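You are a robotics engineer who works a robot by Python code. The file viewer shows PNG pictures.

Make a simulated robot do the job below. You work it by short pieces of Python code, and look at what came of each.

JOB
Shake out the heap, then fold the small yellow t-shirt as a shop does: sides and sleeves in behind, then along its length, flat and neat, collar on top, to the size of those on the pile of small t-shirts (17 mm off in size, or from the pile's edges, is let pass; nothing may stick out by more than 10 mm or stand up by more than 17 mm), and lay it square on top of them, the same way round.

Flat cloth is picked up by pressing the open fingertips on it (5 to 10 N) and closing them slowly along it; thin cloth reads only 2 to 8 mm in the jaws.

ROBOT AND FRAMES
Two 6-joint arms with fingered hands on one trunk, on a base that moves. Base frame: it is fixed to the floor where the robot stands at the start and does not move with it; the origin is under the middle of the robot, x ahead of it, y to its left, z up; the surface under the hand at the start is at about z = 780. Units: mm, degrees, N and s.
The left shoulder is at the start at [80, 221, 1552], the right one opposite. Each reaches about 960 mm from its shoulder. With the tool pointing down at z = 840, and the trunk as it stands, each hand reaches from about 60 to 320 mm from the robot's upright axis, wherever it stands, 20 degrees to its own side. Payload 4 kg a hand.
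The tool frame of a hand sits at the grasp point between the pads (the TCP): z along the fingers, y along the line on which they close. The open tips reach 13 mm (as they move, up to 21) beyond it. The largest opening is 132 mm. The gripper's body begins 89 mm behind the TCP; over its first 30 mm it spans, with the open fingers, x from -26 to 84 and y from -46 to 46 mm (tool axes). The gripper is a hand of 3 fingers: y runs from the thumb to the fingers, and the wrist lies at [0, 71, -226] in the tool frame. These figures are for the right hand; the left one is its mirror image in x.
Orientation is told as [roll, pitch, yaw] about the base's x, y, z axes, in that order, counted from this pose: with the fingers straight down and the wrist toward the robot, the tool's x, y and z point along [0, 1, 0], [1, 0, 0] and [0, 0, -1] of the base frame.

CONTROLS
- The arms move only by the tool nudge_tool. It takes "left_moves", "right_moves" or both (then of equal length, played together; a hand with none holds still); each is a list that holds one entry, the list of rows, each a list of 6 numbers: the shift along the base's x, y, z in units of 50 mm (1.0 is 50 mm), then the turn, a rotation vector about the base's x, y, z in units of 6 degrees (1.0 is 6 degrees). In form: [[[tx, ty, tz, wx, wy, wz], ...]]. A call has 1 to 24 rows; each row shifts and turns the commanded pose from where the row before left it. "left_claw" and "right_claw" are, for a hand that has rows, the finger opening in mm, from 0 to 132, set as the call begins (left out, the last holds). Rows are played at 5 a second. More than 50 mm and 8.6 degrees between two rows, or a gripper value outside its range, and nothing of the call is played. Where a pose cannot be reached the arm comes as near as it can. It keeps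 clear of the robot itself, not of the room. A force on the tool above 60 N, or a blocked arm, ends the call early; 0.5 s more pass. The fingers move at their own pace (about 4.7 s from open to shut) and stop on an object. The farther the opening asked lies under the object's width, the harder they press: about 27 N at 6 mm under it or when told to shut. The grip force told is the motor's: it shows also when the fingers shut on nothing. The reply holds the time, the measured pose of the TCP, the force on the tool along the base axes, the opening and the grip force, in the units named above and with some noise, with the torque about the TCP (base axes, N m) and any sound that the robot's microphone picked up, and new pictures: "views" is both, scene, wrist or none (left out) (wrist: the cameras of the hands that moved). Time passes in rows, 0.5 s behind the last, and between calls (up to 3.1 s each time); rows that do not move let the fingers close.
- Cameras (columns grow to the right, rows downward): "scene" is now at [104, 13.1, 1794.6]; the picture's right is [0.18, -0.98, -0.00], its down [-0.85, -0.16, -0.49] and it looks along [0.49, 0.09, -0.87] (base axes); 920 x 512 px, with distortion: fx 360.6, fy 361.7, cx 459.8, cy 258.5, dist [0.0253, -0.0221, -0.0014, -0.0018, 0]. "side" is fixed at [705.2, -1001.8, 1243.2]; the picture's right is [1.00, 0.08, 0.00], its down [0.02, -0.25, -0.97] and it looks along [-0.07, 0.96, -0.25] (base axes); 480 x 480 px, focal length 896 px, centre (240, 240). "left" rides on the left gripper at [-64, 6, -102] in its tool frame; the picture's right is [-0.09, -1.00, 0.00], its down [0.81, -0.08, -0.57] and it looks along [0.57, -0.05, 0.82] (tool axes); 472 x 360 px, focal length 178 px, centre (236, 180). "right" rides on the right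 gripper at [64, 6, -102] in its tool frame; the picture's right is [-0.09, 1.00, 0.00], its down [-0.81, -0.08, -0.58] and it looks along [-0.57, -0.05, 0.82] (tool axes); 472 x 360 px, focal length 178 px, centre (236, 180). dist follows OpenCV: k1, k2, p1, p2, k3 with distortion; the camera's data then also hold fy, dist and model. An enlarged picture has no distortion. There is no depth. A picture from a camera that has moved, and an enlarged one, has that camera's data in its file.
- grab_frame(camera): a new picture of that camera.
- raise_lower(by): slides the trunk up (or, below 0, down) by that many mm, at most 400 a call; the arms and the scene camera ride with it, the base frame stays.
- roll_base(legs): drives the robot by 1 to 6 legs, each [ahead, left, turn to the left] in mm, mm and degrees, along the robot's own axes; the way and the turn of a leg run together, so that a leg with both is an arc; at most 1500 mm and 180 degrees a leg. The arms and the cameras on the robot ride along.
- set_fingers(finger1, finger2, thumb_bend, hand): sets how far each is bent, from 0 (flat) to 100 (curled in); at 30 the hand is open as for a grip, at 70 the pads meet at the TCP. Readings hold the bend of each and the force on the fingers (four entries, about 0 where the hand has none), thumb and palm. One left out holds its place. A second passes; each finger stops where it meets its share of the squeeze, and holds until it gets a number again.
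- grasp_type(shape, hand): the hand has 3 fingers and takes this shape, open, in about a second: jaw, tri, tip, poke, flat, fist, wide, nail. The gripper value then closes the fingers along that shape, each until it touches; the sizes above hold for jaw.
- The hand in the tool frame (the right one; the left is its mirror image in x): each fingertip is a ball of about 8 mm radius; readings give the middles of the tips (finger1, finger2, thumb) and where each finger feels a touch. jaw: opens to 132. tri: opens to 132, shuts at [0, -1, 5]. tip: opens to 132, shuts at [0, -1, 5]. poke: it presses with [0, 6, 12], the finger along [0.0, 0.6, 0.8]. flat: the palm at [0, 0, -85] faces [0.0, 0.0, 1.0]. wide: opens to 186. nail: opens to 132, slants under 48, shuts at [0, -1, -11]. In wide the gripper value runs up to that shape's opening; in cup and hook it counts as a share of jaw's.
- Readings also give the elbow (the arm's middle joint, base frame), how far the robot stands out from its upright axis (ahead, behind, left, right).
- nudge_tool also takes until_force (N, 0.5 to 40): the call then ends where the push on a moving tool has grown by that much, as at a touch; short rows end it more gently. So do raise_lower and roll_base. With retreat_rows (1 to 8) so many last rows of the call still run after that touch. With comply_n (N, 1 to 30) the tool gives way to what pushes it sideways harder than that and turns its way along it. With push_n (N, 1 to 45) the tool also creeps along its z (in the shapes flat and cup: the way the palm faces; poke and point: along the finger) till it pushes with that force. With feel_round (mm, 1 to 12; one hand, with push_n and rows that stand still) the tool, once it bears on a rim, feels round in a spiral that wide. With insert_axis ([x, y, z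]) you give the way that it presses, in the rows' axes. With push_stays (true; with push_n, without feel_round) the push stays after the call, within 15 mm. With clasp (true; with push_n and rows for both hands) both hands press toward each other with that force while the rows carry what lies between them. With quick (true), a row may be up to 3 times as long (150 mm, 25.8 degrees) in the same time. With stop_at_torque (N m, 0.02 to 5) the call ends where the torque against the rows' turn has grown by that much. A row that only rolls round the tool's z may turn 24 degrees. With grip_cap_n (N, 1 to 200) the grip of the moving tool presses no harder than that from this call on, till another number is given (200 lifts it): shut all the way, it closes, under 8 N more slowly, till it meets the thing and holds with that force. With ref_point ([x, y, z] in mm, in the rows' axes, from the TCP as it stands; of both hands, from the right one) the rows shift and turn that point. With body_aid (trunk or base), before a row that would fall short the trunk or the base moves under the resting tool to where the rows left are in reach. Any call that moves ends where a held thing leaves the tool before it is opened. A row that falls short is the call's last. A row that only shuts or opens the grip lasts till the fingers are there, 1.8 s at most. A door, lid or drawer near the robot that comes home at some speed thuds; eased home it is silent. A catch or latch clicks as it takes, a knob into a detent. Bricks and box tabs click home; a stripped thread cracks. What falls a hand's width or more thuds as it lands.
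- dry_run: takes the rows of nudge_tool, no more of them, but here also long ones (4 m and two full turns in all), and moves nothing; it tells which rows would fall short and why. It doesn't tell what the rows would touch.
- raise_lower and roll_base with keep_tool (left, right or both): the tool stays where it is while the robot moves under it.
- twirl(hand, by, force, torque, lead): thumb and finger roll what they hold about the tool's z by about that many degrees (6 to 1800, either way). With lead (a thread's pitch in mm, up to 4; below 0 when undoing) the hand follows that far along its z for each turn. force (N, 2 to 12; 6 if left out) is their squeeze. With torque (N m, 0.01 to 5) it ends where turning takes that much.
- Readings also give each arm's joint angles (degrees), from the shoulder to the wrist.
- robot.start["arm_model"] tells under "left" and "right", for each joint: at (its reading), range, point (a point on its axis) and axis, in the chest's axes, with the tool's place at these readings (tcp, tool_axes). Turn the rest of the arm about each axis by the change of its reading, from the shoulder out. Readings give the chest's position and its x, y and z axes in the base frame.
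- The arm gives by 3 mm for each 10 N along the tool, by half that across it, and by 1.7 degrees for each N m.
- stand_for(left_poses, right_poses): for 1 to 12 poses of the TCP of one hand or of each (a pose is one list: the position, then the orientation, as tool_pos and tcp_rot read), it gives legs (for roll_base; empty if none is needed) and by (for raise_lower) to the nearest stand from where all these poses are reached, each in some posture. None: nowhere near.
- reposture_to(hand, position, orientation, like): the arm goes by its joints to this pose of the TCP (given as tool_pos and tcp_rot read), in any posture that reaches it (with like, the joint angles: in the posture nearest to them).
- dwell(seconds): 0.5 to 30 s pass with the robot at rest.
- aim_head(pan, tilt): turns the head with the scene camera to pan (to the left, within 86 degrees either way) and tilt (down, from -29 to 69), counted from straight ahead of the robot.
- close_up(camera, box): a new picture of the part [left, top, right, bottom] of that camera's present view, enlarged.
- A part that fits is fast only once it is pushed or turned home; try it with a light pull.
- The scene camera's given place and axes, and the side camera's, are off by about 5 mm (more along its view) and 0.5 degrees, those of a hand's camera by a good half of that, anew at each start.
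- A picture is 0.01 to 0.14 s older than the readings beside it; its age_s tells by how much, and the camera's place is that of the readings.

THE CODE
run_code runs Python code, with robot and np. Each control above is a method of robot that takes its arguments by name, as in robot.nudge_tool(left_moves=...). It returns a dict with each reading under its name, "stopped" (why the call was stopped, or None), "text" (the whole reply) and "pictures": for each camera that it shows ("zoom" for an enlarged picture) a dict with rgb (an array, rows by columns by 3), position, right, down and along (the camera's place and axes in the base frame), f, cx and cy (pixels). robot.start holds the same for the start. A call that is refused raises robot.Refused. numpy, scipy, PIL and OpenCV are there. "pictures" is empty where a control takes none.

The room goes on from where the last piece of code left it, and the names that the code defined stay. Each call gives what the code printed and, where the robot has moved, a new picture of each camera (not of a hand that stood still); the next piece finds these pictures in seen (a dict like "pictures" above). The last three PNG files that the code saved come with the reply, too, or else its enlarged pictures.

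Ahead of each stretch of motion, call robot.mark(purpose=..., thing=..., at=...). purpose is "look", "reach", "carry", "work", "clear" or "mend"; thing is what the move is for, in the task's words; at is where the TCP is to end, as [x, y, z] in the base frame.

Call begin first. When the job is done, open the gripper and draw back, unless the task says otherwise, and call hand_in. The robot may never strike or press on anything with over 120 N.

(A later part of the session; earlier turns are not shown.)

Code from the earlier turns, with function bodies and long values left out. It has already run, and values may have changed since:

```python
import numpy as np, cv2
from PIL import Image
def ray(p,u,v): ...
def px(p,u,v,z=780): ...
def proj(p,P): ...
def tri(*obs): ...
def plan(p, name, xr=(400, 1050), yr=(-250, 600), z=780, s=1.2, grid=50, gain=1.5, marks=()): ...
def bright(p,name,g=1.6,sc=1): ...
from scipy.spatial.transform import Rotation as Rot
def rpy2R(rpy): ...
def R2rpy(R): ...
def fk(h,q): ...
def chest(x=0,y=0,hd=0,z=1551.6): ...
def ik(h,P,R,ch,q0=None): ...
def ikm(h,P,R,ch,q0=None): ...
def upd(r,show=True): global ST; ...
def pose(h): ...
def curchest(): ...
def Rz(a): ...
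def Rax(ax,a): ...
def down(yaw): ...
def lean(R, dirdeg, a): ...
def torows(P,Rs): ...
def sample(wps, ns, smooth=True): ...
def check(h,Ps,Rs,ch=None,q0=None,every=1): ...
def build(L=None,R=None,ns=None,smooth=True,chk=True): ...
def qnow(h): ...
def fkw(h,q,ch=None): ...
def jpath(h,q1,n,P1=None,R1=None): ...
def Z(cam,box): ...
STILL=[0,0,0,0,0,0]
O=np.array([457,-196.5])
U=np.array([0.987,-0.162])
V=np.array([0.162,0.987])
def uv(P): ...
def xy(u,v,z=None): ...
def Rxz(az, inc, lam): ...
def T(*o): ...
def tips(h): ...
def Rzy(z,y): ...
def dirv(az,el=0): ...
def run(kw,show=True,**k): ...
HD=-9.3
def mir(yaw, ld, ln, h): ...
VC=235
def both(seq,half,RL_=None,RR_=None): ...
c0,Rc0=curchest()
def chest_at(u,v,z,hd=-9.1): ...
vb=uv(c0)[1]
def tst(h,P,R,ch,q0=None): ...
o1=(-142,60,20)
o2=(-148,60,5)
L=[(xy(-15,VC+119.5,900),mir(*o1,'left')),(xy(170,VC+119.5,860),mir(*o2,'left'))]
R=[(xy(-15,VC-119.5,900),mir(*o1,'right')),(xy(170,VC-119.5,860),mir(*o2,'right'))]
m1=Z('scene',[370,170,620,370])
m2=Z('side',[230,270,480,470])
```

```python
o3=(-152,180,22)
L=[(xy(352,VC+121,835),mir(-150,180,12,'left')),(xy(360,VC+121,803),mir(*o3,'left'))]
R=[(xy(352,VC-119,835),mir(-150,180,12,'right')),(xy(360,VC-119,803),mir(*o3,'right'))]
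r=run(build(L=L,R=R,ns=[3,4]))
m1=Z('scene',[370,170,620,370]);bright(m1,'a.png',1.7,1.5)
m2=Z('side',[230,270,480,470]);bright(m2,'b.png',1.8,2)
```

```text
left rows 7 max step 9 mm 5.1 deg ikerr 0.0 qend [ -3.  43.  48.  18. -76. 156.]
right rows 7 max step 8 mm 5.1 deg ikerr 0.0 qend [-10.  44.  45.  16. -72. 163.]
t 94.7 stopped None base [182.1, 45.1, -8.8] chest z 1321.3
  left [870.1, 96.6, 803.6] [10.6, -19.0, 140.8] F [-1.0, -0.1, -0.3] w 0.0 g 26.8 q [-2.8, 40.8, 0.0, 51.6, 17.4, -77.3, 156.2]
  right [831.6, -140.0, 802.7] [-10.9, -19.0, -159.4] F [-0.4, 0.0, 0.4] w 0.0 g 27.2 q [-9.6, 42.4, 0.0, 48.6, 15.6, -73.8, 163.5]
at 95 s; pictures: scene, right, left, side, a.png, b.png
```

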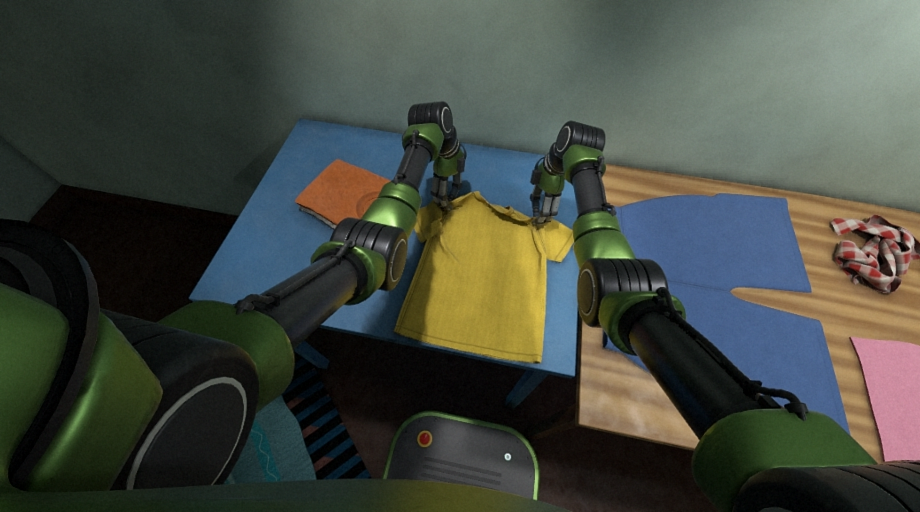

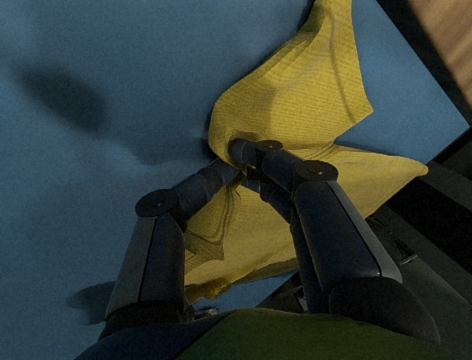

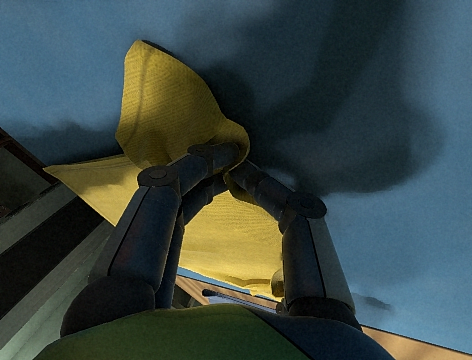

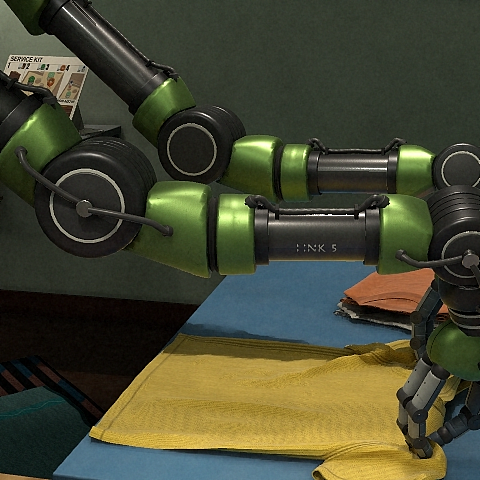

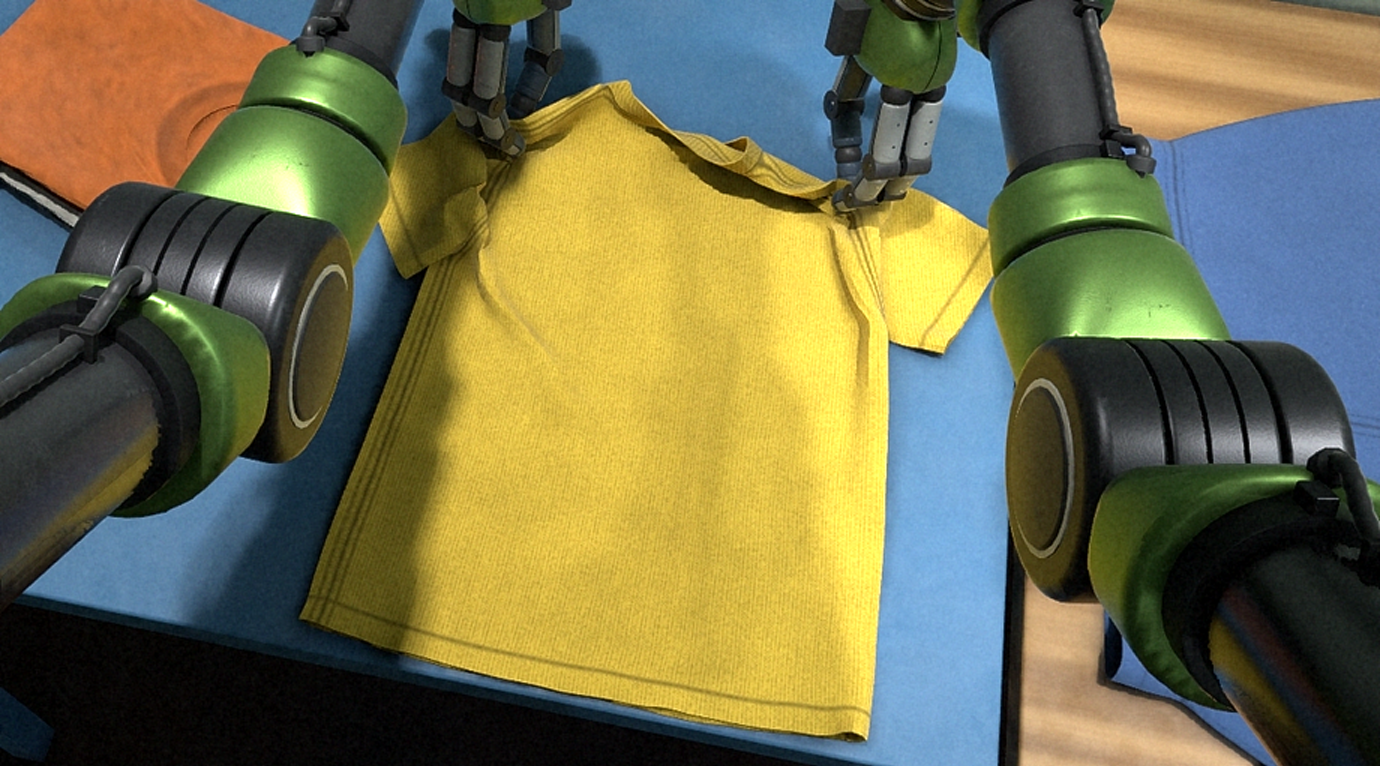

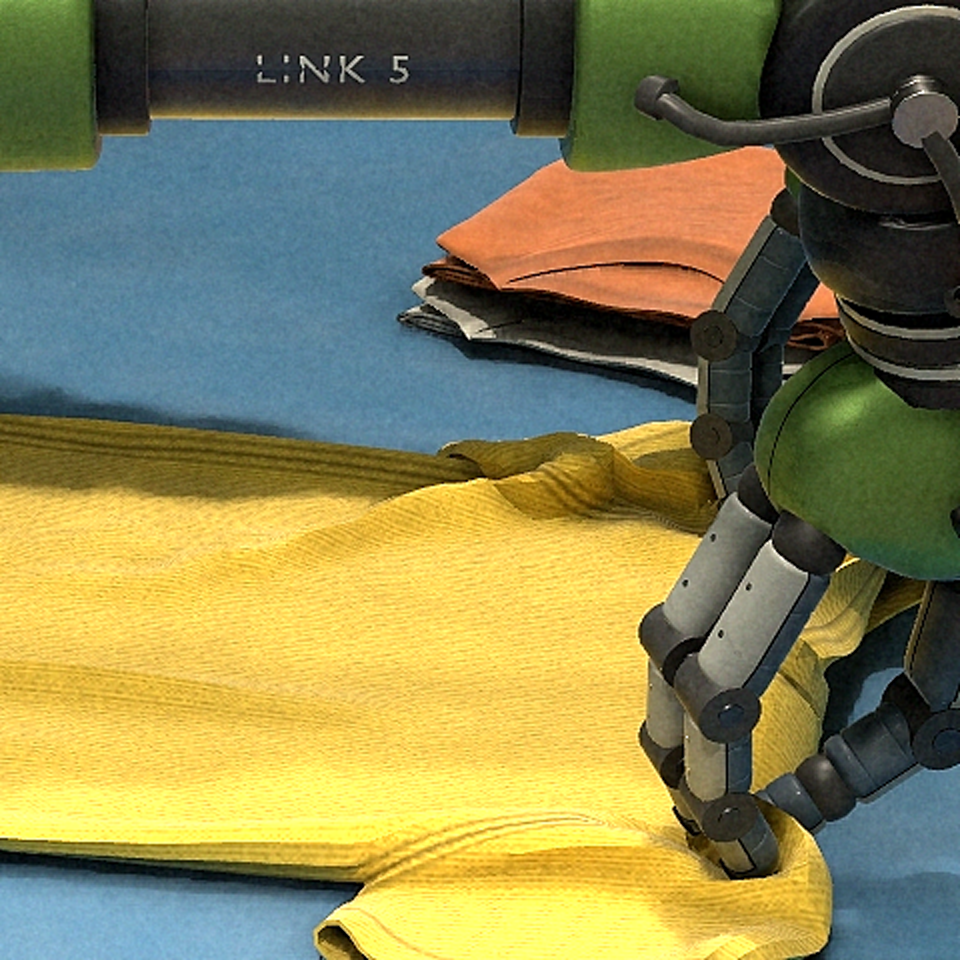

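```python
robot.mark(purpose='clear',thing='shoulders of the yellow t-shirt',at=list(xy(300,15,900)))
PL_,RL_=pose('left');PR_,RR_=pose('right')
U3=np.r_[U,0];V3=np.r_[V,0];Z3=np.array([0,0,1.])
L=[(PL_+[0,0,2],RL_),(PL_+8*U3+[0,0,5],RL_),(PL_+30*U3+[0,0,12],mir(-150,180,12,'left')),(xy(370,385,880),mir(-135,0,0,'left')),(xy(170,470,920),mir(-105,0,0,'left'))]
R=[(PR_+[0,0,2],RR_),(PR_+8*U3+[0,0,5],RR_),(PR_+30*U3+[0,0,12],mir(-150,180,12,'right')),(xy(370,85,880),mir(-135,0,0,'right')),(xy(310,-10,900),mir(-110,0,0,'right'))]
r=run(build(L=L,R=R,ns=[3,2,3,4,7]),left_claw=30,right_claw=30)
def planT(p,name,ur=(-60,480),vr=(-40,520),z=783,s=1.8,grid=50,gain=1.5,marks=(),lines=()):
    us=np.arange(ur[1],ur[0],-1/s); vs=np.arange(vr[1],vr[0],-1/s)
    A,B=np.meshgrid(us,vs,indexing='ij')
    W=np.stack([O[0]+A*U[0]+B*V[0],O[1]+A*U[1]+B*V[1],np.full_like(A,z)],-1)
    q=proj(p,W).astype(np.float32)
    im=cv2.remap(np.ascontiguousarray(p['rgb']),q[...,0],q[...,1],cv2.INTER_CUBIC)
    im=np.clip(im.astype(float)*gain,0,255).astype(np.uint8)
    f=lambda u,v:(int(round((vr[1]-v)*s)),int(round((ur[1]-u)*s)))
    if grid:
        ov=im.copy()
        gu=range(int(np.ceil(ur[0]/grid))*grid,int(ur[1])+1,grid);gv=range(int(np.ceil(vr[0]/grid))*grid,int(vr[1])+1,grid)
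        for u in gu: cv2.line(ov,f(u,vr[1]),f(u,vr[0]),(0,0,0),1)
        for v in gv: cv2.line(ov,f(ur[1],v),f(ur[0],v),(0,0,0),1)
        im=cv2.addWeighted(im,0.75,ov,0.25,0)
        for u in gu: cv2.putText(im,str(u),(2,f(u,0)[1]-2),0,0.42,(255,255,255),1,cv2.LINE_AA)
        for v in gv: cv2.putText(im,str(v),(f(0,v)[0]+2,12),0,0.42,(255,255,255),1,cv2.LINE_AA)
    for m in marks: cv2.circle(im,f(m[0],m[1]),4,(255,0,255),1,cv2.LINE_AA)
    for l in lines:
        for a_,b_ in zip(l[:-1],l[1:]): cv2.line(im,f(*a_[:2]),f(*b_[:2]),(255,0,255),1,cv2.LINE_AA)
    if name: Image.fromarray(im).save(name)
    return im
m1=Z('scene',[350,165,630,385]);_=planT(m1,'a.png')
m2=Z('side',[230,270,480,480]);bright(m2,'b.png',1.8,2)
```

```text
left rows 19 max step 45 mm 4.8 deg ikerr 18.3 qend [  17.    9.  118.   47. -115.  114.]
right rows 19 max step 24 mm 4.8 deg ikerr 0.0 qend [   6.   26.   91.   40. -102.  119.]
NOT RUN: left hand would fall short: row 19 (row 19: joint 5 at its end (1 is at the shoulder); short by 37.0 mm and 4.0 degrees; the last pose is in reach with the trunk moved by 50.0 mm; with body_aid the robot looks for a place from which the rows are in reach)
left fingertips at the last pose, as now bent (base frame): [[712.0, 245.0, 914.0], [688.0, 242.0, 914.0], [701.0, 235.0, 916.0]]
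right fingertips at the last pose, as now bent (base frame): [[771.0, -264.0, 896.0], [748.0, -255.0, 895.0], [765.0, -250.0, 897.0]]
Traceback (most recent call last):
  File "code42", line 7, in <module>
    r=run(build(L=L,R=R,ns=[3,2,3,4,7]),left_claw=30,right_claw=30)
  File "code22", line 8, in run
    print('NOT RUN:',t); raise RuntimeError('unreachable')
                         ^^^^^^^^^^^^^^^^^^^^^^^^^^^^^^^^^
RuntimeError: unreachable
at 95 s; pictures: scene, side
```

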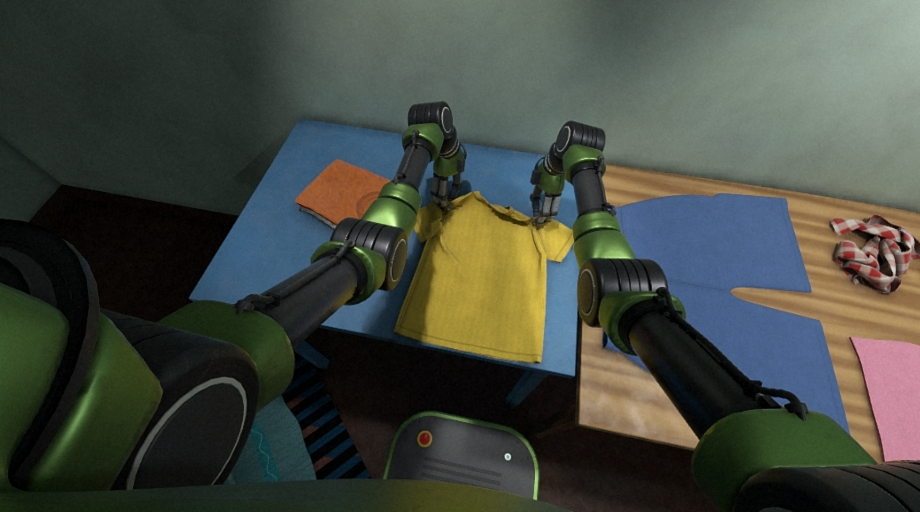

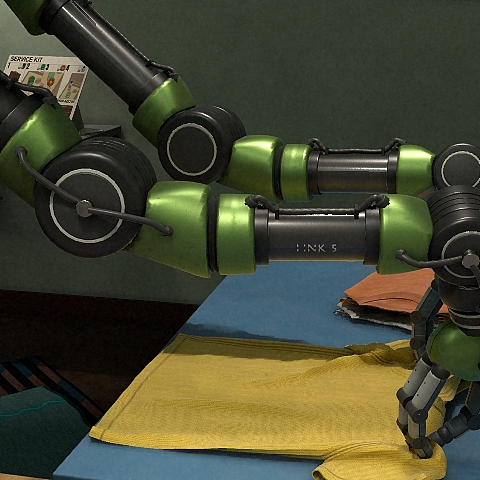

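```python
def planT(p,name,ur=(-60,480),vr=(-40,520),z=783,s=1.8,grid=50,gain=1.5,marks=(),lines=()):
    us=np.arange(ur[1],ur[0],-1/s); vs=np.arange(vr[1],vr[0],-1/s)
    A,B=np.meshgrid(us,vs,indexing='ij')
    W=np.stack([O[0]+A*U[0]+B*V[0],O[1]+A*U[1]+B*V[1],np.full_like(A,z)],-1)
    q=proj(p,W).astype(np.float32)
    im=cv2.remap(np.ascontiguousarray(p['rgb']),q[...,0],q[...,1],cv2.INTER_CUBIC)
    im=np.clip(im.astype(float)*gain,0,255).astype(np.uint8)
    f=lambda u,v:(int(round((vr[1]-v)*s)),int(round((ur[1]-u)*s)))
    if grid:
        ov=im.copy()
        gu=range(int(np.ceil(ur[0]/grid))*grid,int(ur[1])+1,grid);gv=range(int(np.ceil(vr[0]/grid))*grid,int(vr[1])+1,grid)
        for u in gu: cv2.line(ov,f(u,vr[1]),f(u,vr[0]),(0,0,0),1)
        for v in gv: cv2.line(ov,f(ur[1],v),f(ur[0],v),(0,0,0),1)
        im=cv2.addWeighted(im,0.75,ov,0.25,0)
        for u in gu: cv2.putText(im,str(u),(2,f(u,0)[1]-2),0,0.42,(255,255,255),1,cv2.LINE_AA)
        for v in gv: cv2.putText(im,str(v),(f(0,v)[0]+2,12),0,0.42,(255,255,255),1,cv2.LINE_AA)
    for m in marks: cv2.circle(im,f(m[0],m[1]),4,(255,0,255),1,cv2.LINE_AA)
    for l in lines:
        for a_,b_ in zip(l[:-1],l[1:]): cv2.line(im,f(*a_[:2]),f(*b_[:2]),(255,0,255),1,cv2.LINE_AA)
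    if name: Image.fromarray(im).save(name)
    return im
L[-1]=(xy(190,470,900),mir(-110,0,12,'left'))
r=run(build(L=L,R=R,ns=[3,2,3,4,7]),left_claw=30,right_claw=30)
m1=Z('scene',[350,165,630,385]);_=planT(m1,'a.png')
m2=Z('side',[230,270,480,480]);bright(m2,'b.png',1.8,2)
```

```text
left rows 19 max step 40 mm 4.8 deg ikerr 0.0 qend [  19.    5.  119.   46. -106.  108.]
right rows 19 max step 24 mm 4.8 deg ikerr 0.0 qend [   6.   26.   91.   40. -102.  119.]
t 99.7 stopped None base [182.1, 45.1, -8.8] chest z 1321.3
  left [720.0, 236.2, 899.8] [-11.3, 3.9, 100.4] F [-0.6, 0.3, -0.4] w 30.4 g 0.1 q [18.6, 4.9, 0.0, 120.2, 46.0, -106.0, 107.9]
  right [760.4, -257.7, 901.0] [0.1, -0.2, -119.4] F [0.0, 0.3, 0.0] w 29.1 g 0.1 q [5.9, 25.7, 0.0, 92.5, 39.4, -102.7, 118.9]
at 100 s; pictures: scene, right, left, side, a.png, b.png
```

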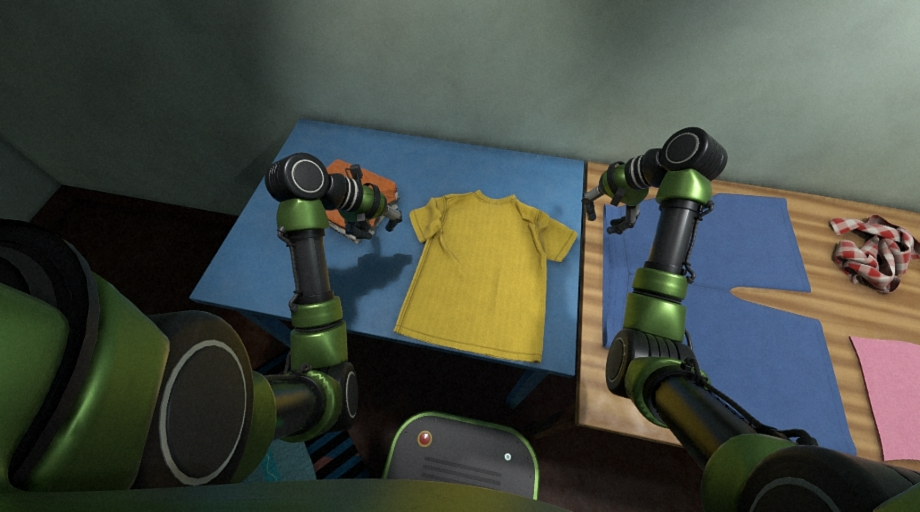

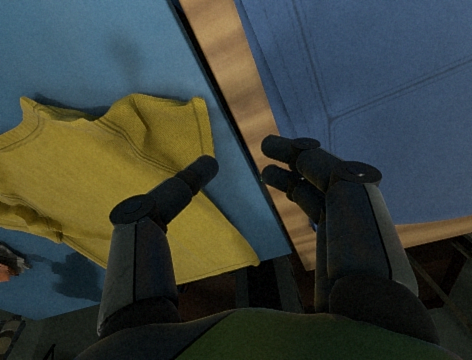

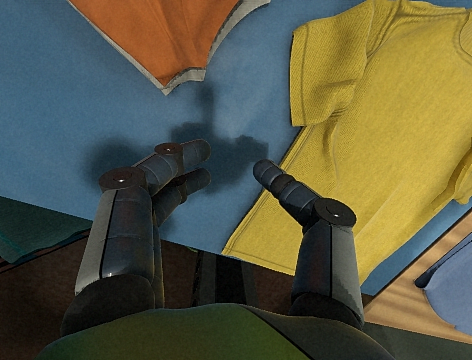

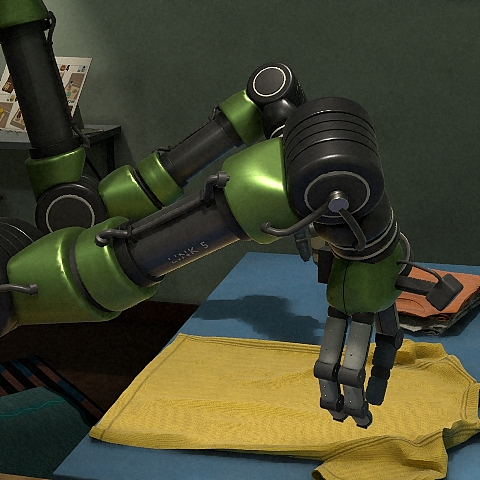

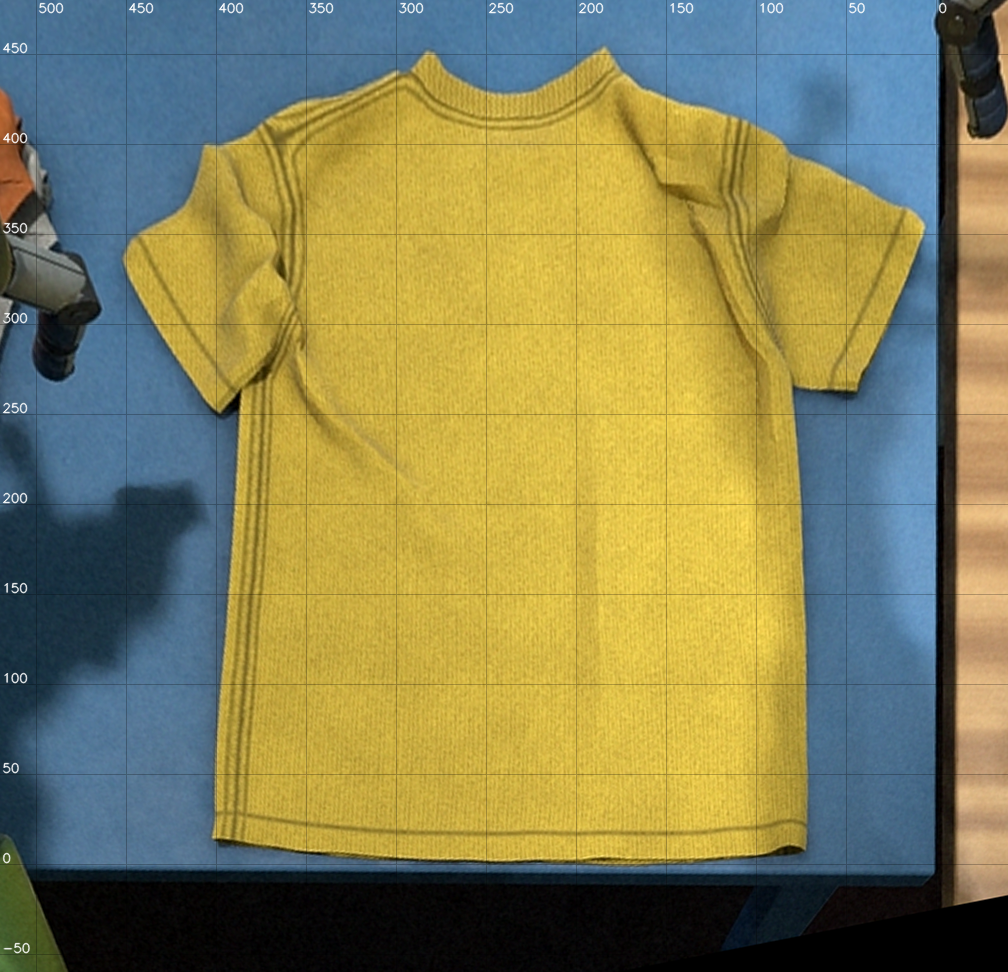

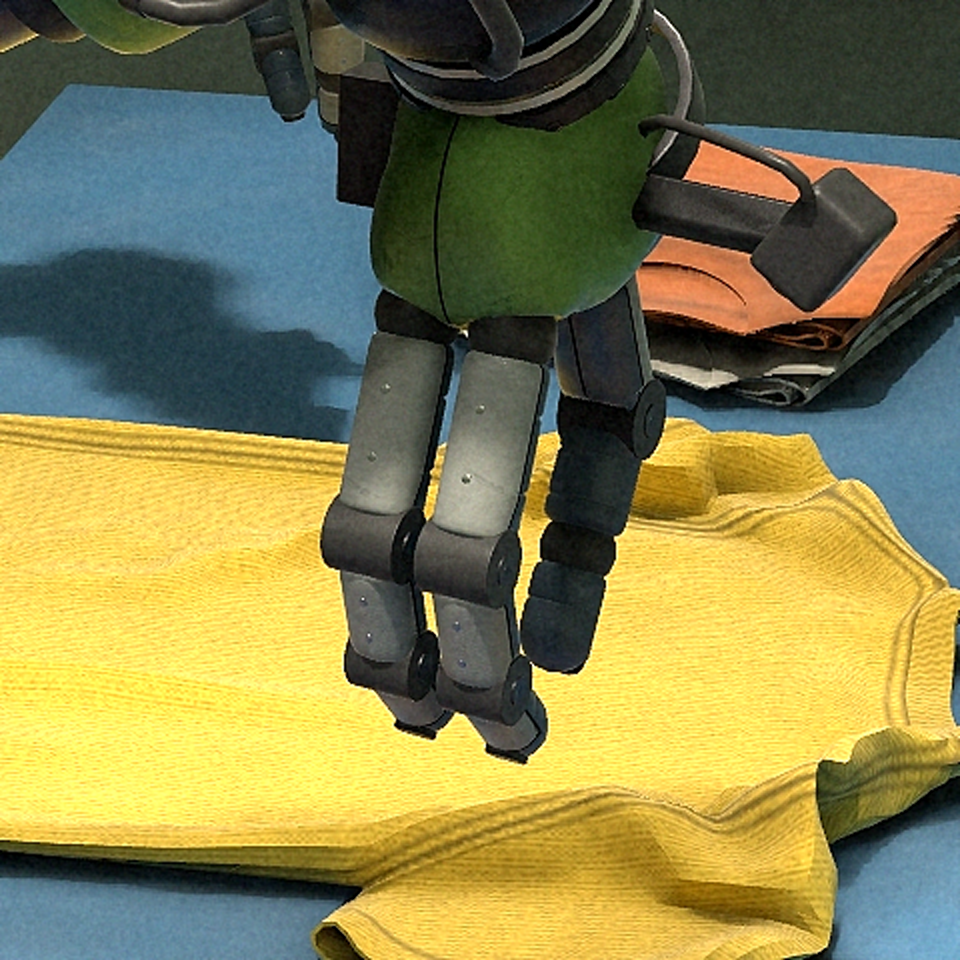

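```python
S2=dict(seen)
n1=Z('scene',[400,180,590,275]);bright(n1,'a.png',1.6,1.6)
n2=Z('right',[0,70,240,250]);bright(n2,'b.png',2,2.2)
n3=Z('left',[260,0,472,160]);bright(n3,'c.png',1.5,2.2)
print('R cuff top',uv(px(S2['right'],203,98,784)),'L cuff',uv(px(S2['left'],296,28,784)),uv(px(S2['left'],292,126,784)),'L hem',uv(px(S2['left'],222,252,783)),'R hem',uv(px(S2['right'],259,264,783)))
print('side hem',uv(px(S2['side'],90,435,783)),uv(px(S2['side'],180,335,783)))
```

```text
R cuff top [347.4  12.1] L cuff [322.3 451.1] [236.6 401.6] L hem [  8.1 400.8] R hem [-4.6 79.6]
side hem [-2.1 87.7] [  1.  410.7]
at 100 s; pictures: a.png, b.png, c.png
```

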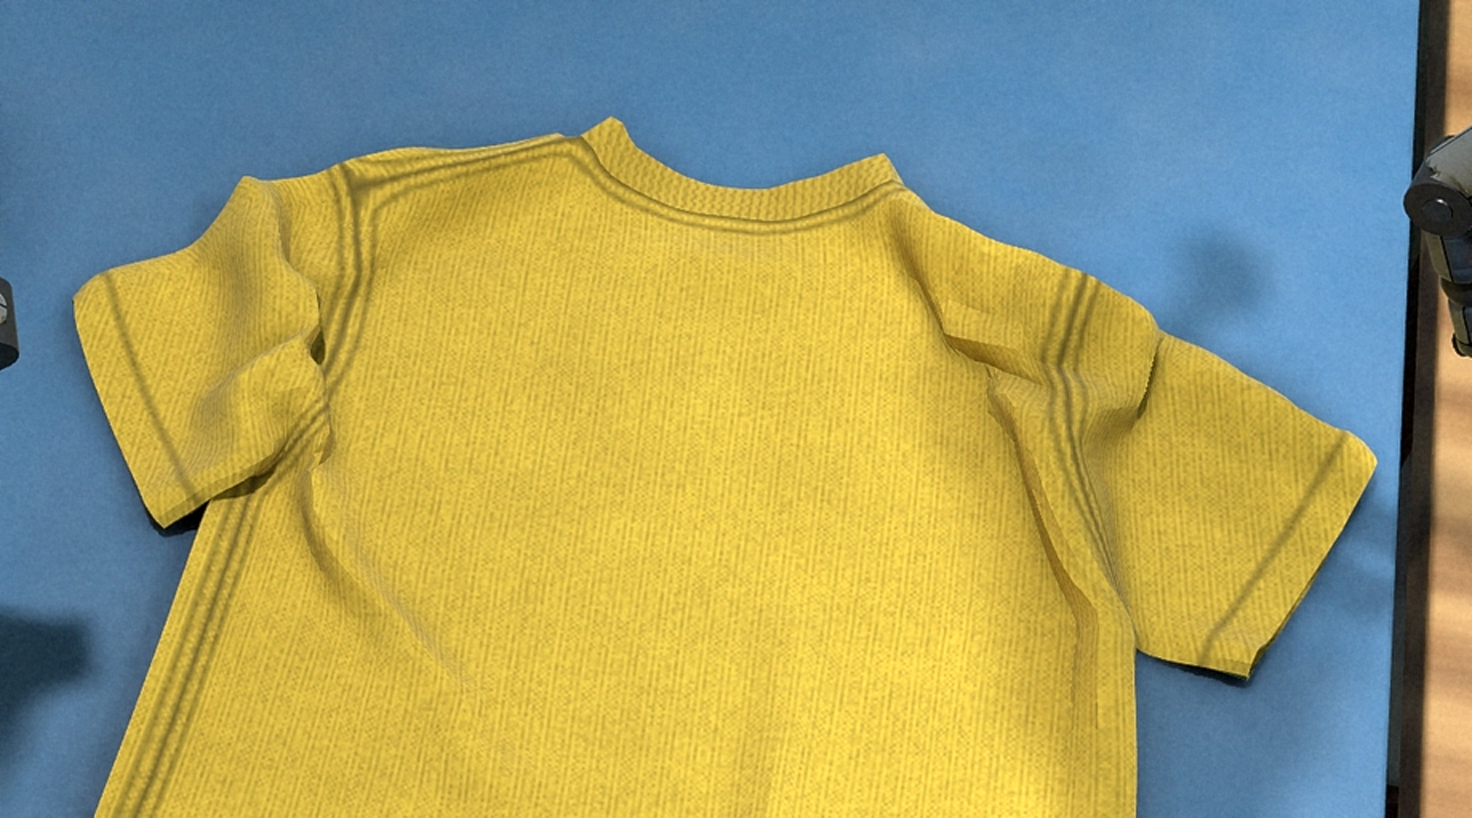

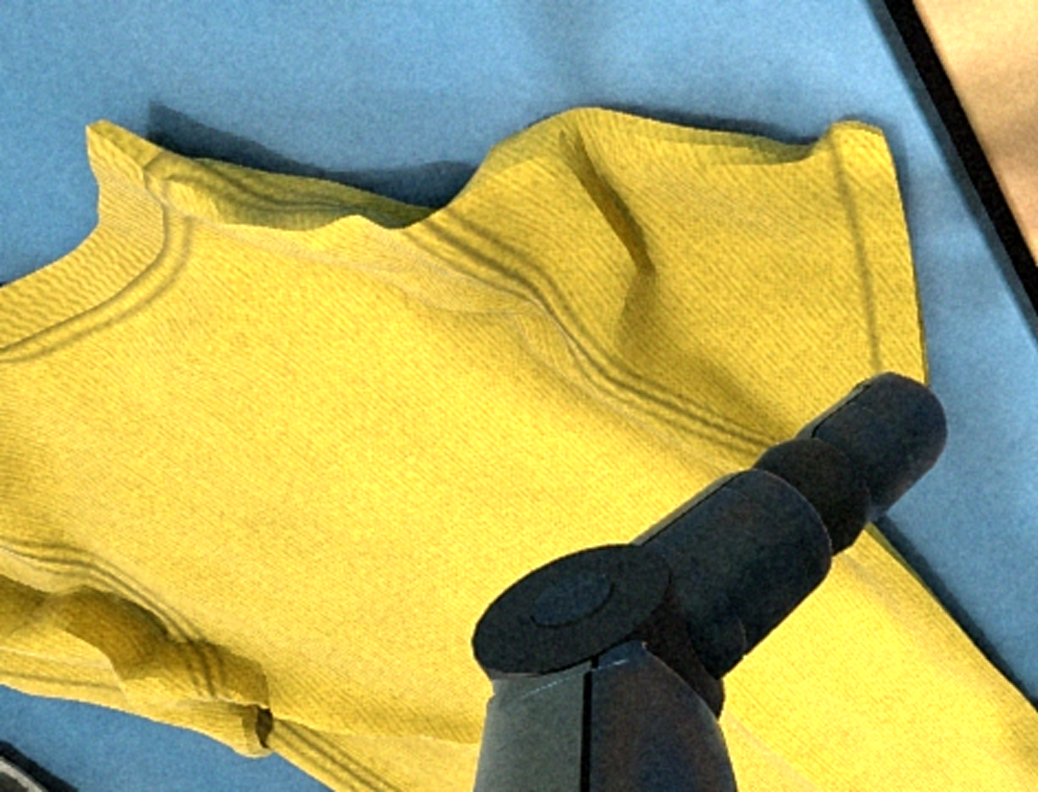

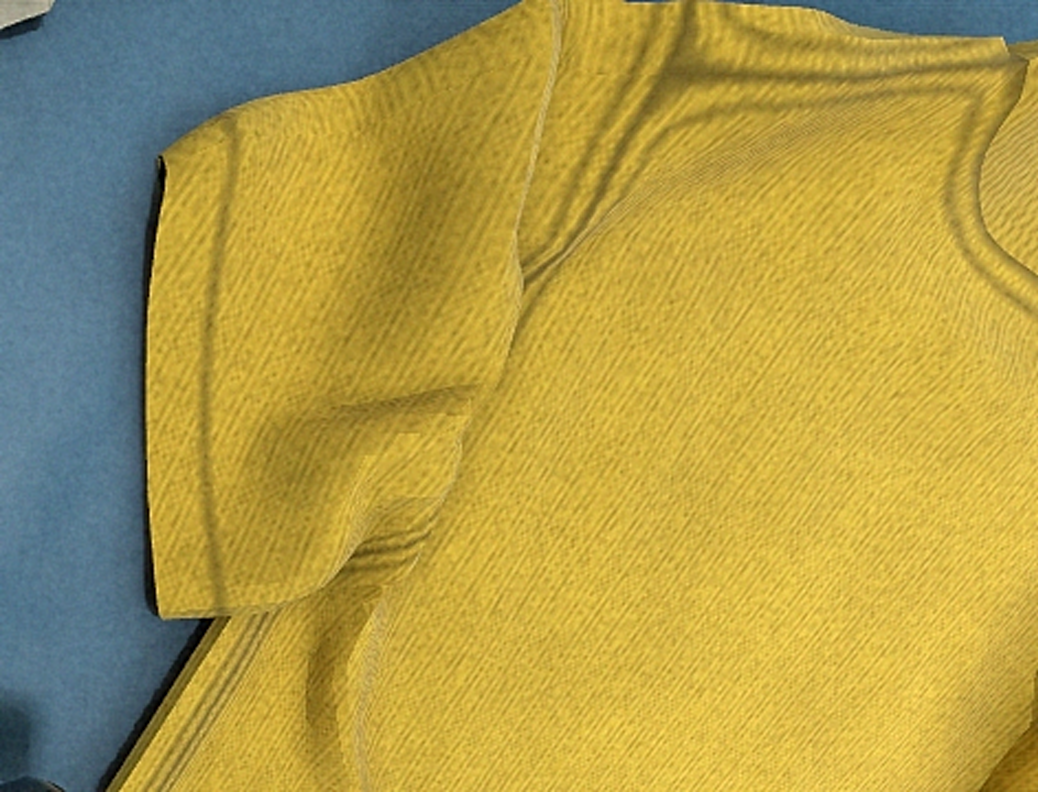

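```python
CAL=np.array([0.0039,-0.0081])
def cal(p):
    q=dict(p); r_,d_,a_=[np.array(p[k],float) for k in('right','down','along')]
    w=Rot.from_rotvec(np.cross(a_,-CAL[0]*r_-CAL[1]*d_)).as_matrix()
    q['right'],q['down'],q['along']=w@r_,w@d_,w@a_
    return q
def overlay(p,pts,name,g=2.0,sc=1.5,rad=8):
    im=cv2.resize(np.clip(p['rgb']*float(g),0,255).astype(np.uint8),None,fx=sc,fy=sc,interpolation=cv2.INTER_CUBIC)
    for P in pts:
        d=(P-p['position'])@p['along']; c=(proj(p,P)+0.5)*sc-0.5
        cv2.circle(im,tuple(np.round(c).astype(int)),int(rad*p['f']*sc/d),(255,0,255),1,cv2.LINE_AA)
    Image.fromarray(im).save(name)
za=cal(Z('scene',[575,185,655,245]));overlay(za,tips('right'),'a.png',2.2,1.2)
zb=cal(Z('scene',[335,190,415,250]));overlay(zb,tips('left'),'b.png',2.2,1.2)
_=planT(cal(m1),'c.png',lines=[[(-20,151),(450,151)],[(-20,328),(450,328)]])
```

```text
at 100 s; pictures: a.png, b.png, c.png
```

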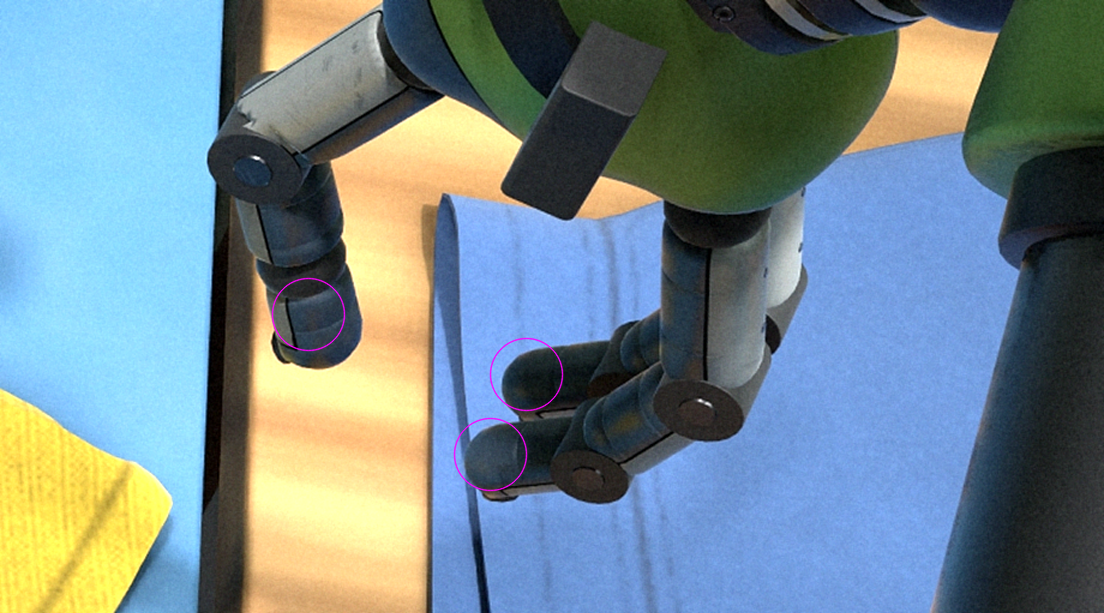

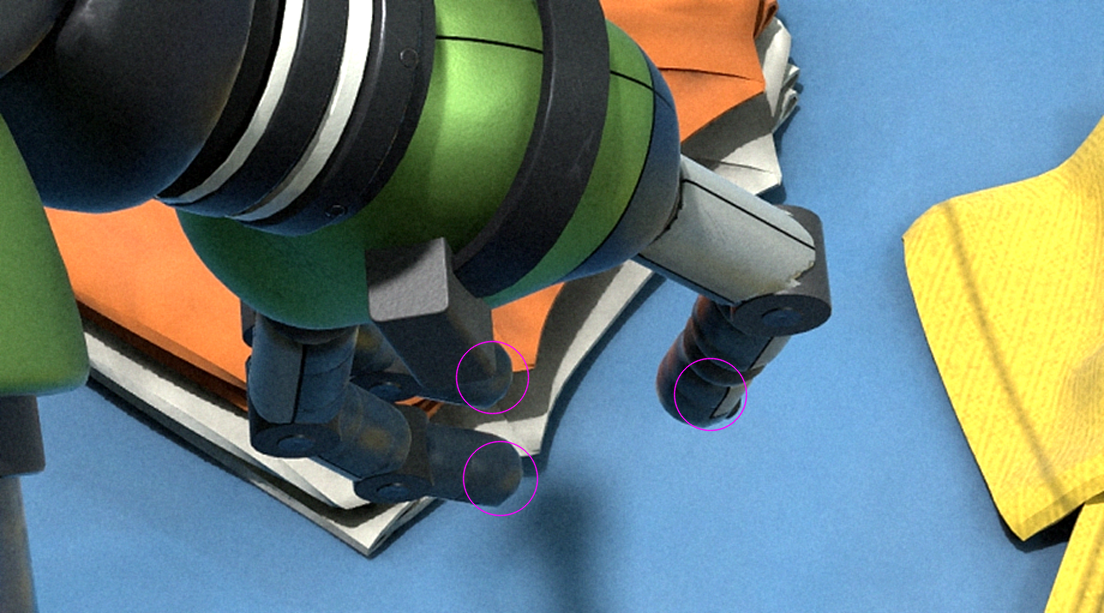

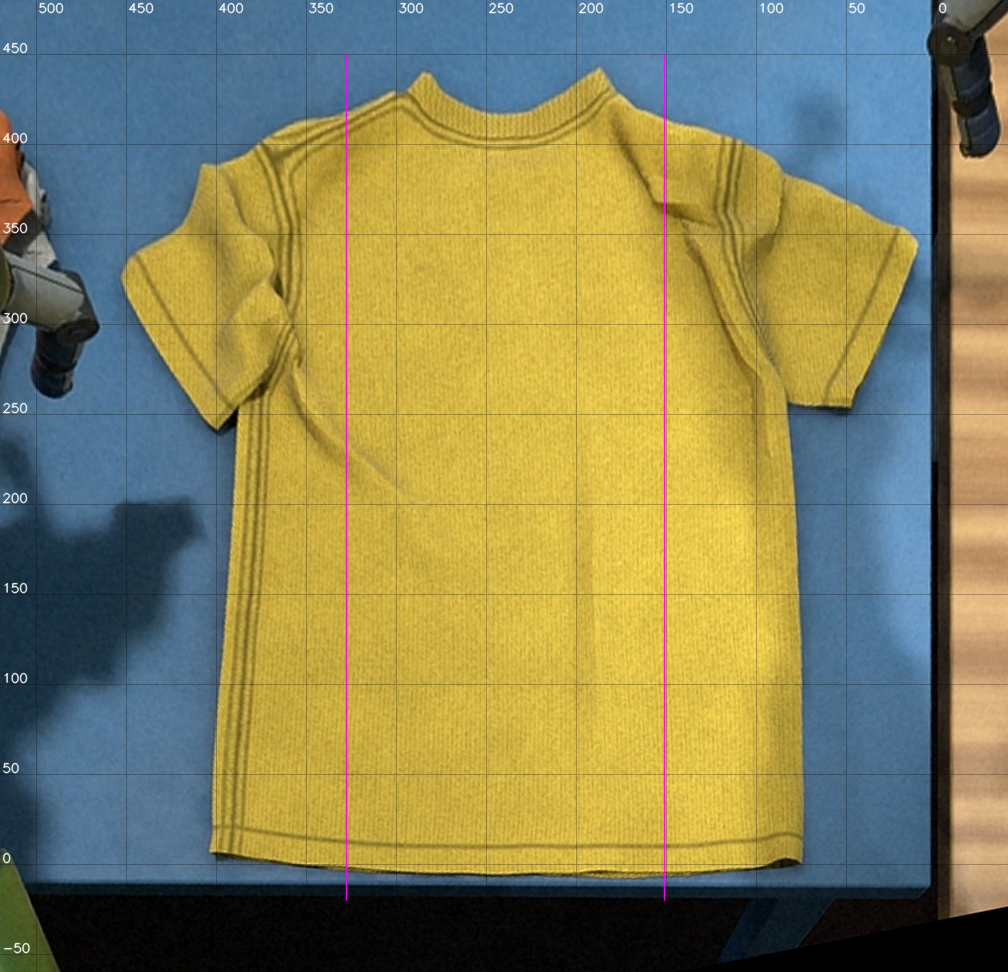

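```python
def D(yaw,ld=0,ln=0): return lean(down(HD+yaw),HD+ld,ln)
ch=curchest()
print('end R',tst('right',xy(310,256,803),D(-80,-90,28),ch),'end L',tst('left',xy(55,201,803),D(90,-90,28),ch))
print('mid R',tst('right',xy(310,140,890),D(-98,-90,12),ch),'mid L',tst('left',xy(55,140,850),D(90,-90,12),ch))
print('start R',tst('right',xy(311,29,797),D(-111),ch),'start L',tst('left',xy(55,80,797),D(90),ch))
```

```text
end R ([-30, 49, 35, 13, -84, 111], 0.0) end L ([-9, -13, 113, 67, -86, 102], 0.0)
mid R ([-15, 31, 83, 25, -100, 120], 0.0) mid L ([-29, -5, 120, 44, -86, 127], 0.0)
start R ([1, 22, 80, 37, -87, 113], 0.0) start L ([-42, 3, 106, 29, -81, 135], 0.0)
at 100 s; pictures: none, as the robot has not moved
```

```python
robot.mark(purpose='reach',thing='right sleeve and side of the yellow t-shirt',at=list(xy(311,29,797)))
L=[(xy(100,250,880),D(100,0,5)),(xy(56,85,835),D(90)),(xy(55,79,801),D(90))]
R=[(xy(310,10,875),D(-111)),(xy(311,28,835),D(-111)),(xy(311,29,801),D(-111))]
r=run(build(L=L,R=R,ns=[7,6,3]),left_claw=28,right_claw=26)
r=upd(robot.nudge_tool(left_moves=[[STILL]*3],right_moves=[[STILL]*3],push_n=6))
bright(Z('right',[150,80,330,230]),'a.png',2.2,1.8);bright(Z('left',[150,80,330,230]),'b.png',1.7,1.8)
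```

```text
left rows 16 max step 37 mm 1.9 deg ikerr 0.0 qend [-43.   3. 106.  29. -81. 135.]
right rows 16 max step 13 mm 0.1 deg ikerr 0.0 qend [  1.  22.  80.  37. -87. 113.]
t 103.8 stopped None base [182.1, 45.1, -8.8] chest z 1321.3
  left [524.1, -126.8, 801.0] [-0.1, -0.3, 80.7] F [-1.1, -0.1, -0.4] w 27.0 g 0.1 q [-43.1, 2.7, 0.0, 107.0, 28.2, -81.3, 135.5]
  right [768.3, -217.9, 800.9] [-0.1, -0.3, -120.4] F [0.0, 0.3, -0.1] w 25.5 g 0.0 q [1.3, 21.6, 0.0, 81.7, 36.9, -87.8, 113.9]
t 105.0 stopped None base [182.1, 45.2, -8.8] chest z 1321.5
  left [524.2, -126.9, 795.5] [0.3, -0.3, 80.7] F [-2.0, -0.3, 3.9] w 27.5 g 0.0 q [-42.9, 2.7, 0.0, 105.9, 28.7, -80.7, 135.0]
  right [769.1, -217.2, 795.6] [0.0, -0.1, -120.3] F [-0.5, 0.3, 3.6] w 25.7 g 0.0 q [1.3, 21.6, 0.0, 80.7, 37.1, -86.9, 113.2]
at 105 s; pictures: scene, right, left, side, a.png, b.png
```

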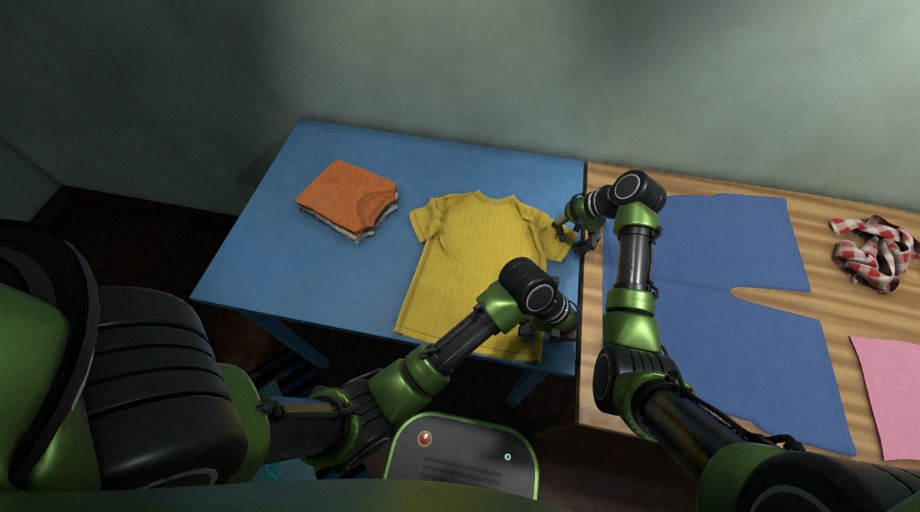

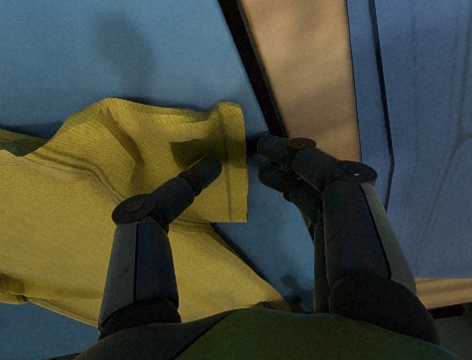

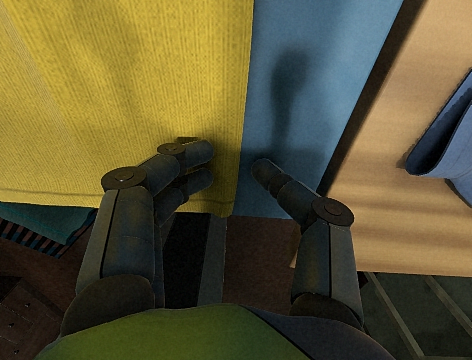

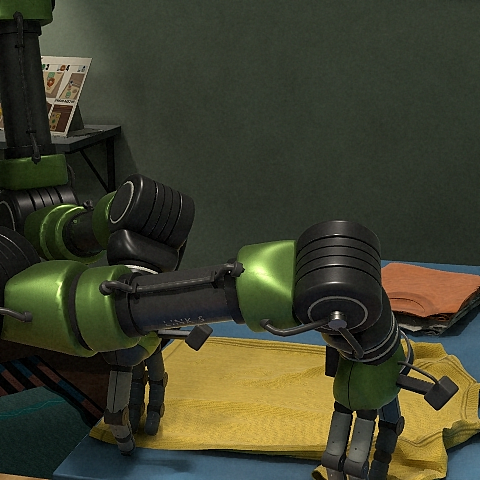

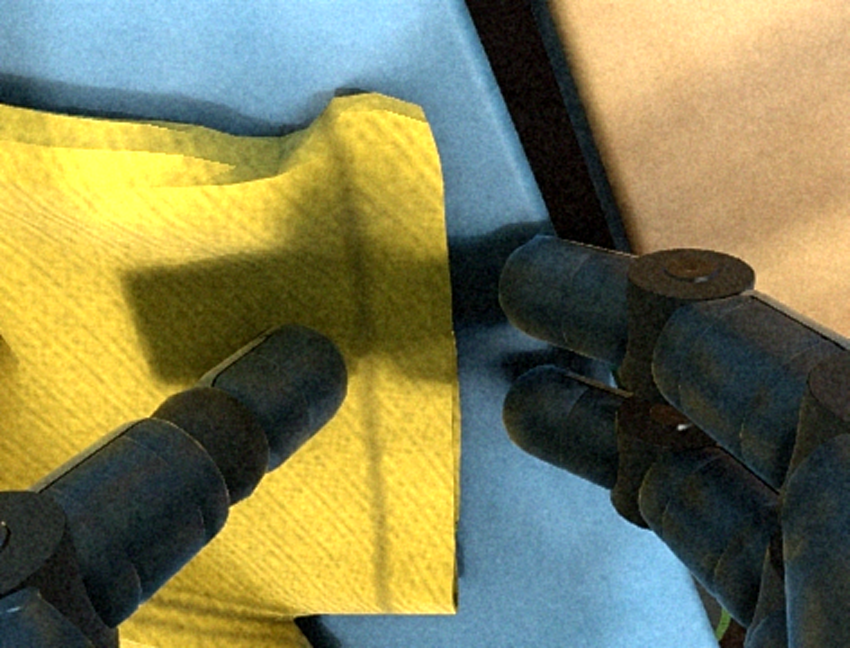

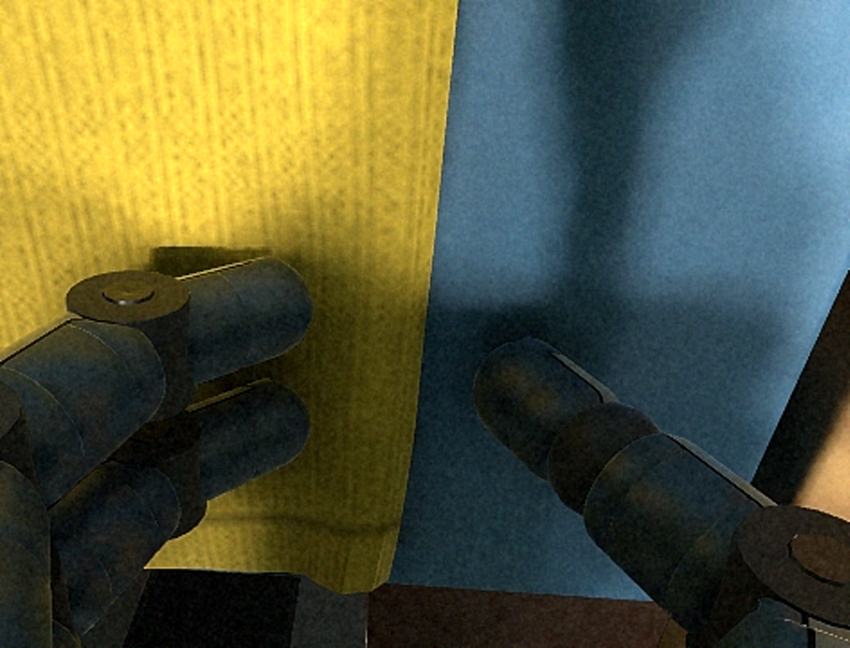

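```python
r=upd(robot.nudge_tool(left_moves=[[STILL]*6],right_moves=[[STILL]*6],left_claw=0,right_claw=0,push_n=6))
bright(Z('right',[170,90,310,220]),'a.png',2.4,1.8);bright(Z('left',[170,90,310,220]),'b.png',2,1.8)
```

```text
t 108.6 stopped None base [182.1, 45.2, -8.8] chest z 1321.4
  left [524.3, -127.2, 795.0] [0.1, -0.1, 80.7] F [-0.8, 1.3, 6.3] w 0.0 g 26.6 q [-42.9, 2.7, 0.0, 105.8, 28.7, -80.4, 134.8]
  right [769.9, -216.9, 794.7] [0.2, 0.0, -120.3] F [-0.8, 0.8, 6.1] w 0.0 g 27.0 q [1.3, 21.7, 0.0, 80.3, 37.2, -86.6, 112.9]
at 109 s; pictures: scene, right, left, side, a.png, b.png
```

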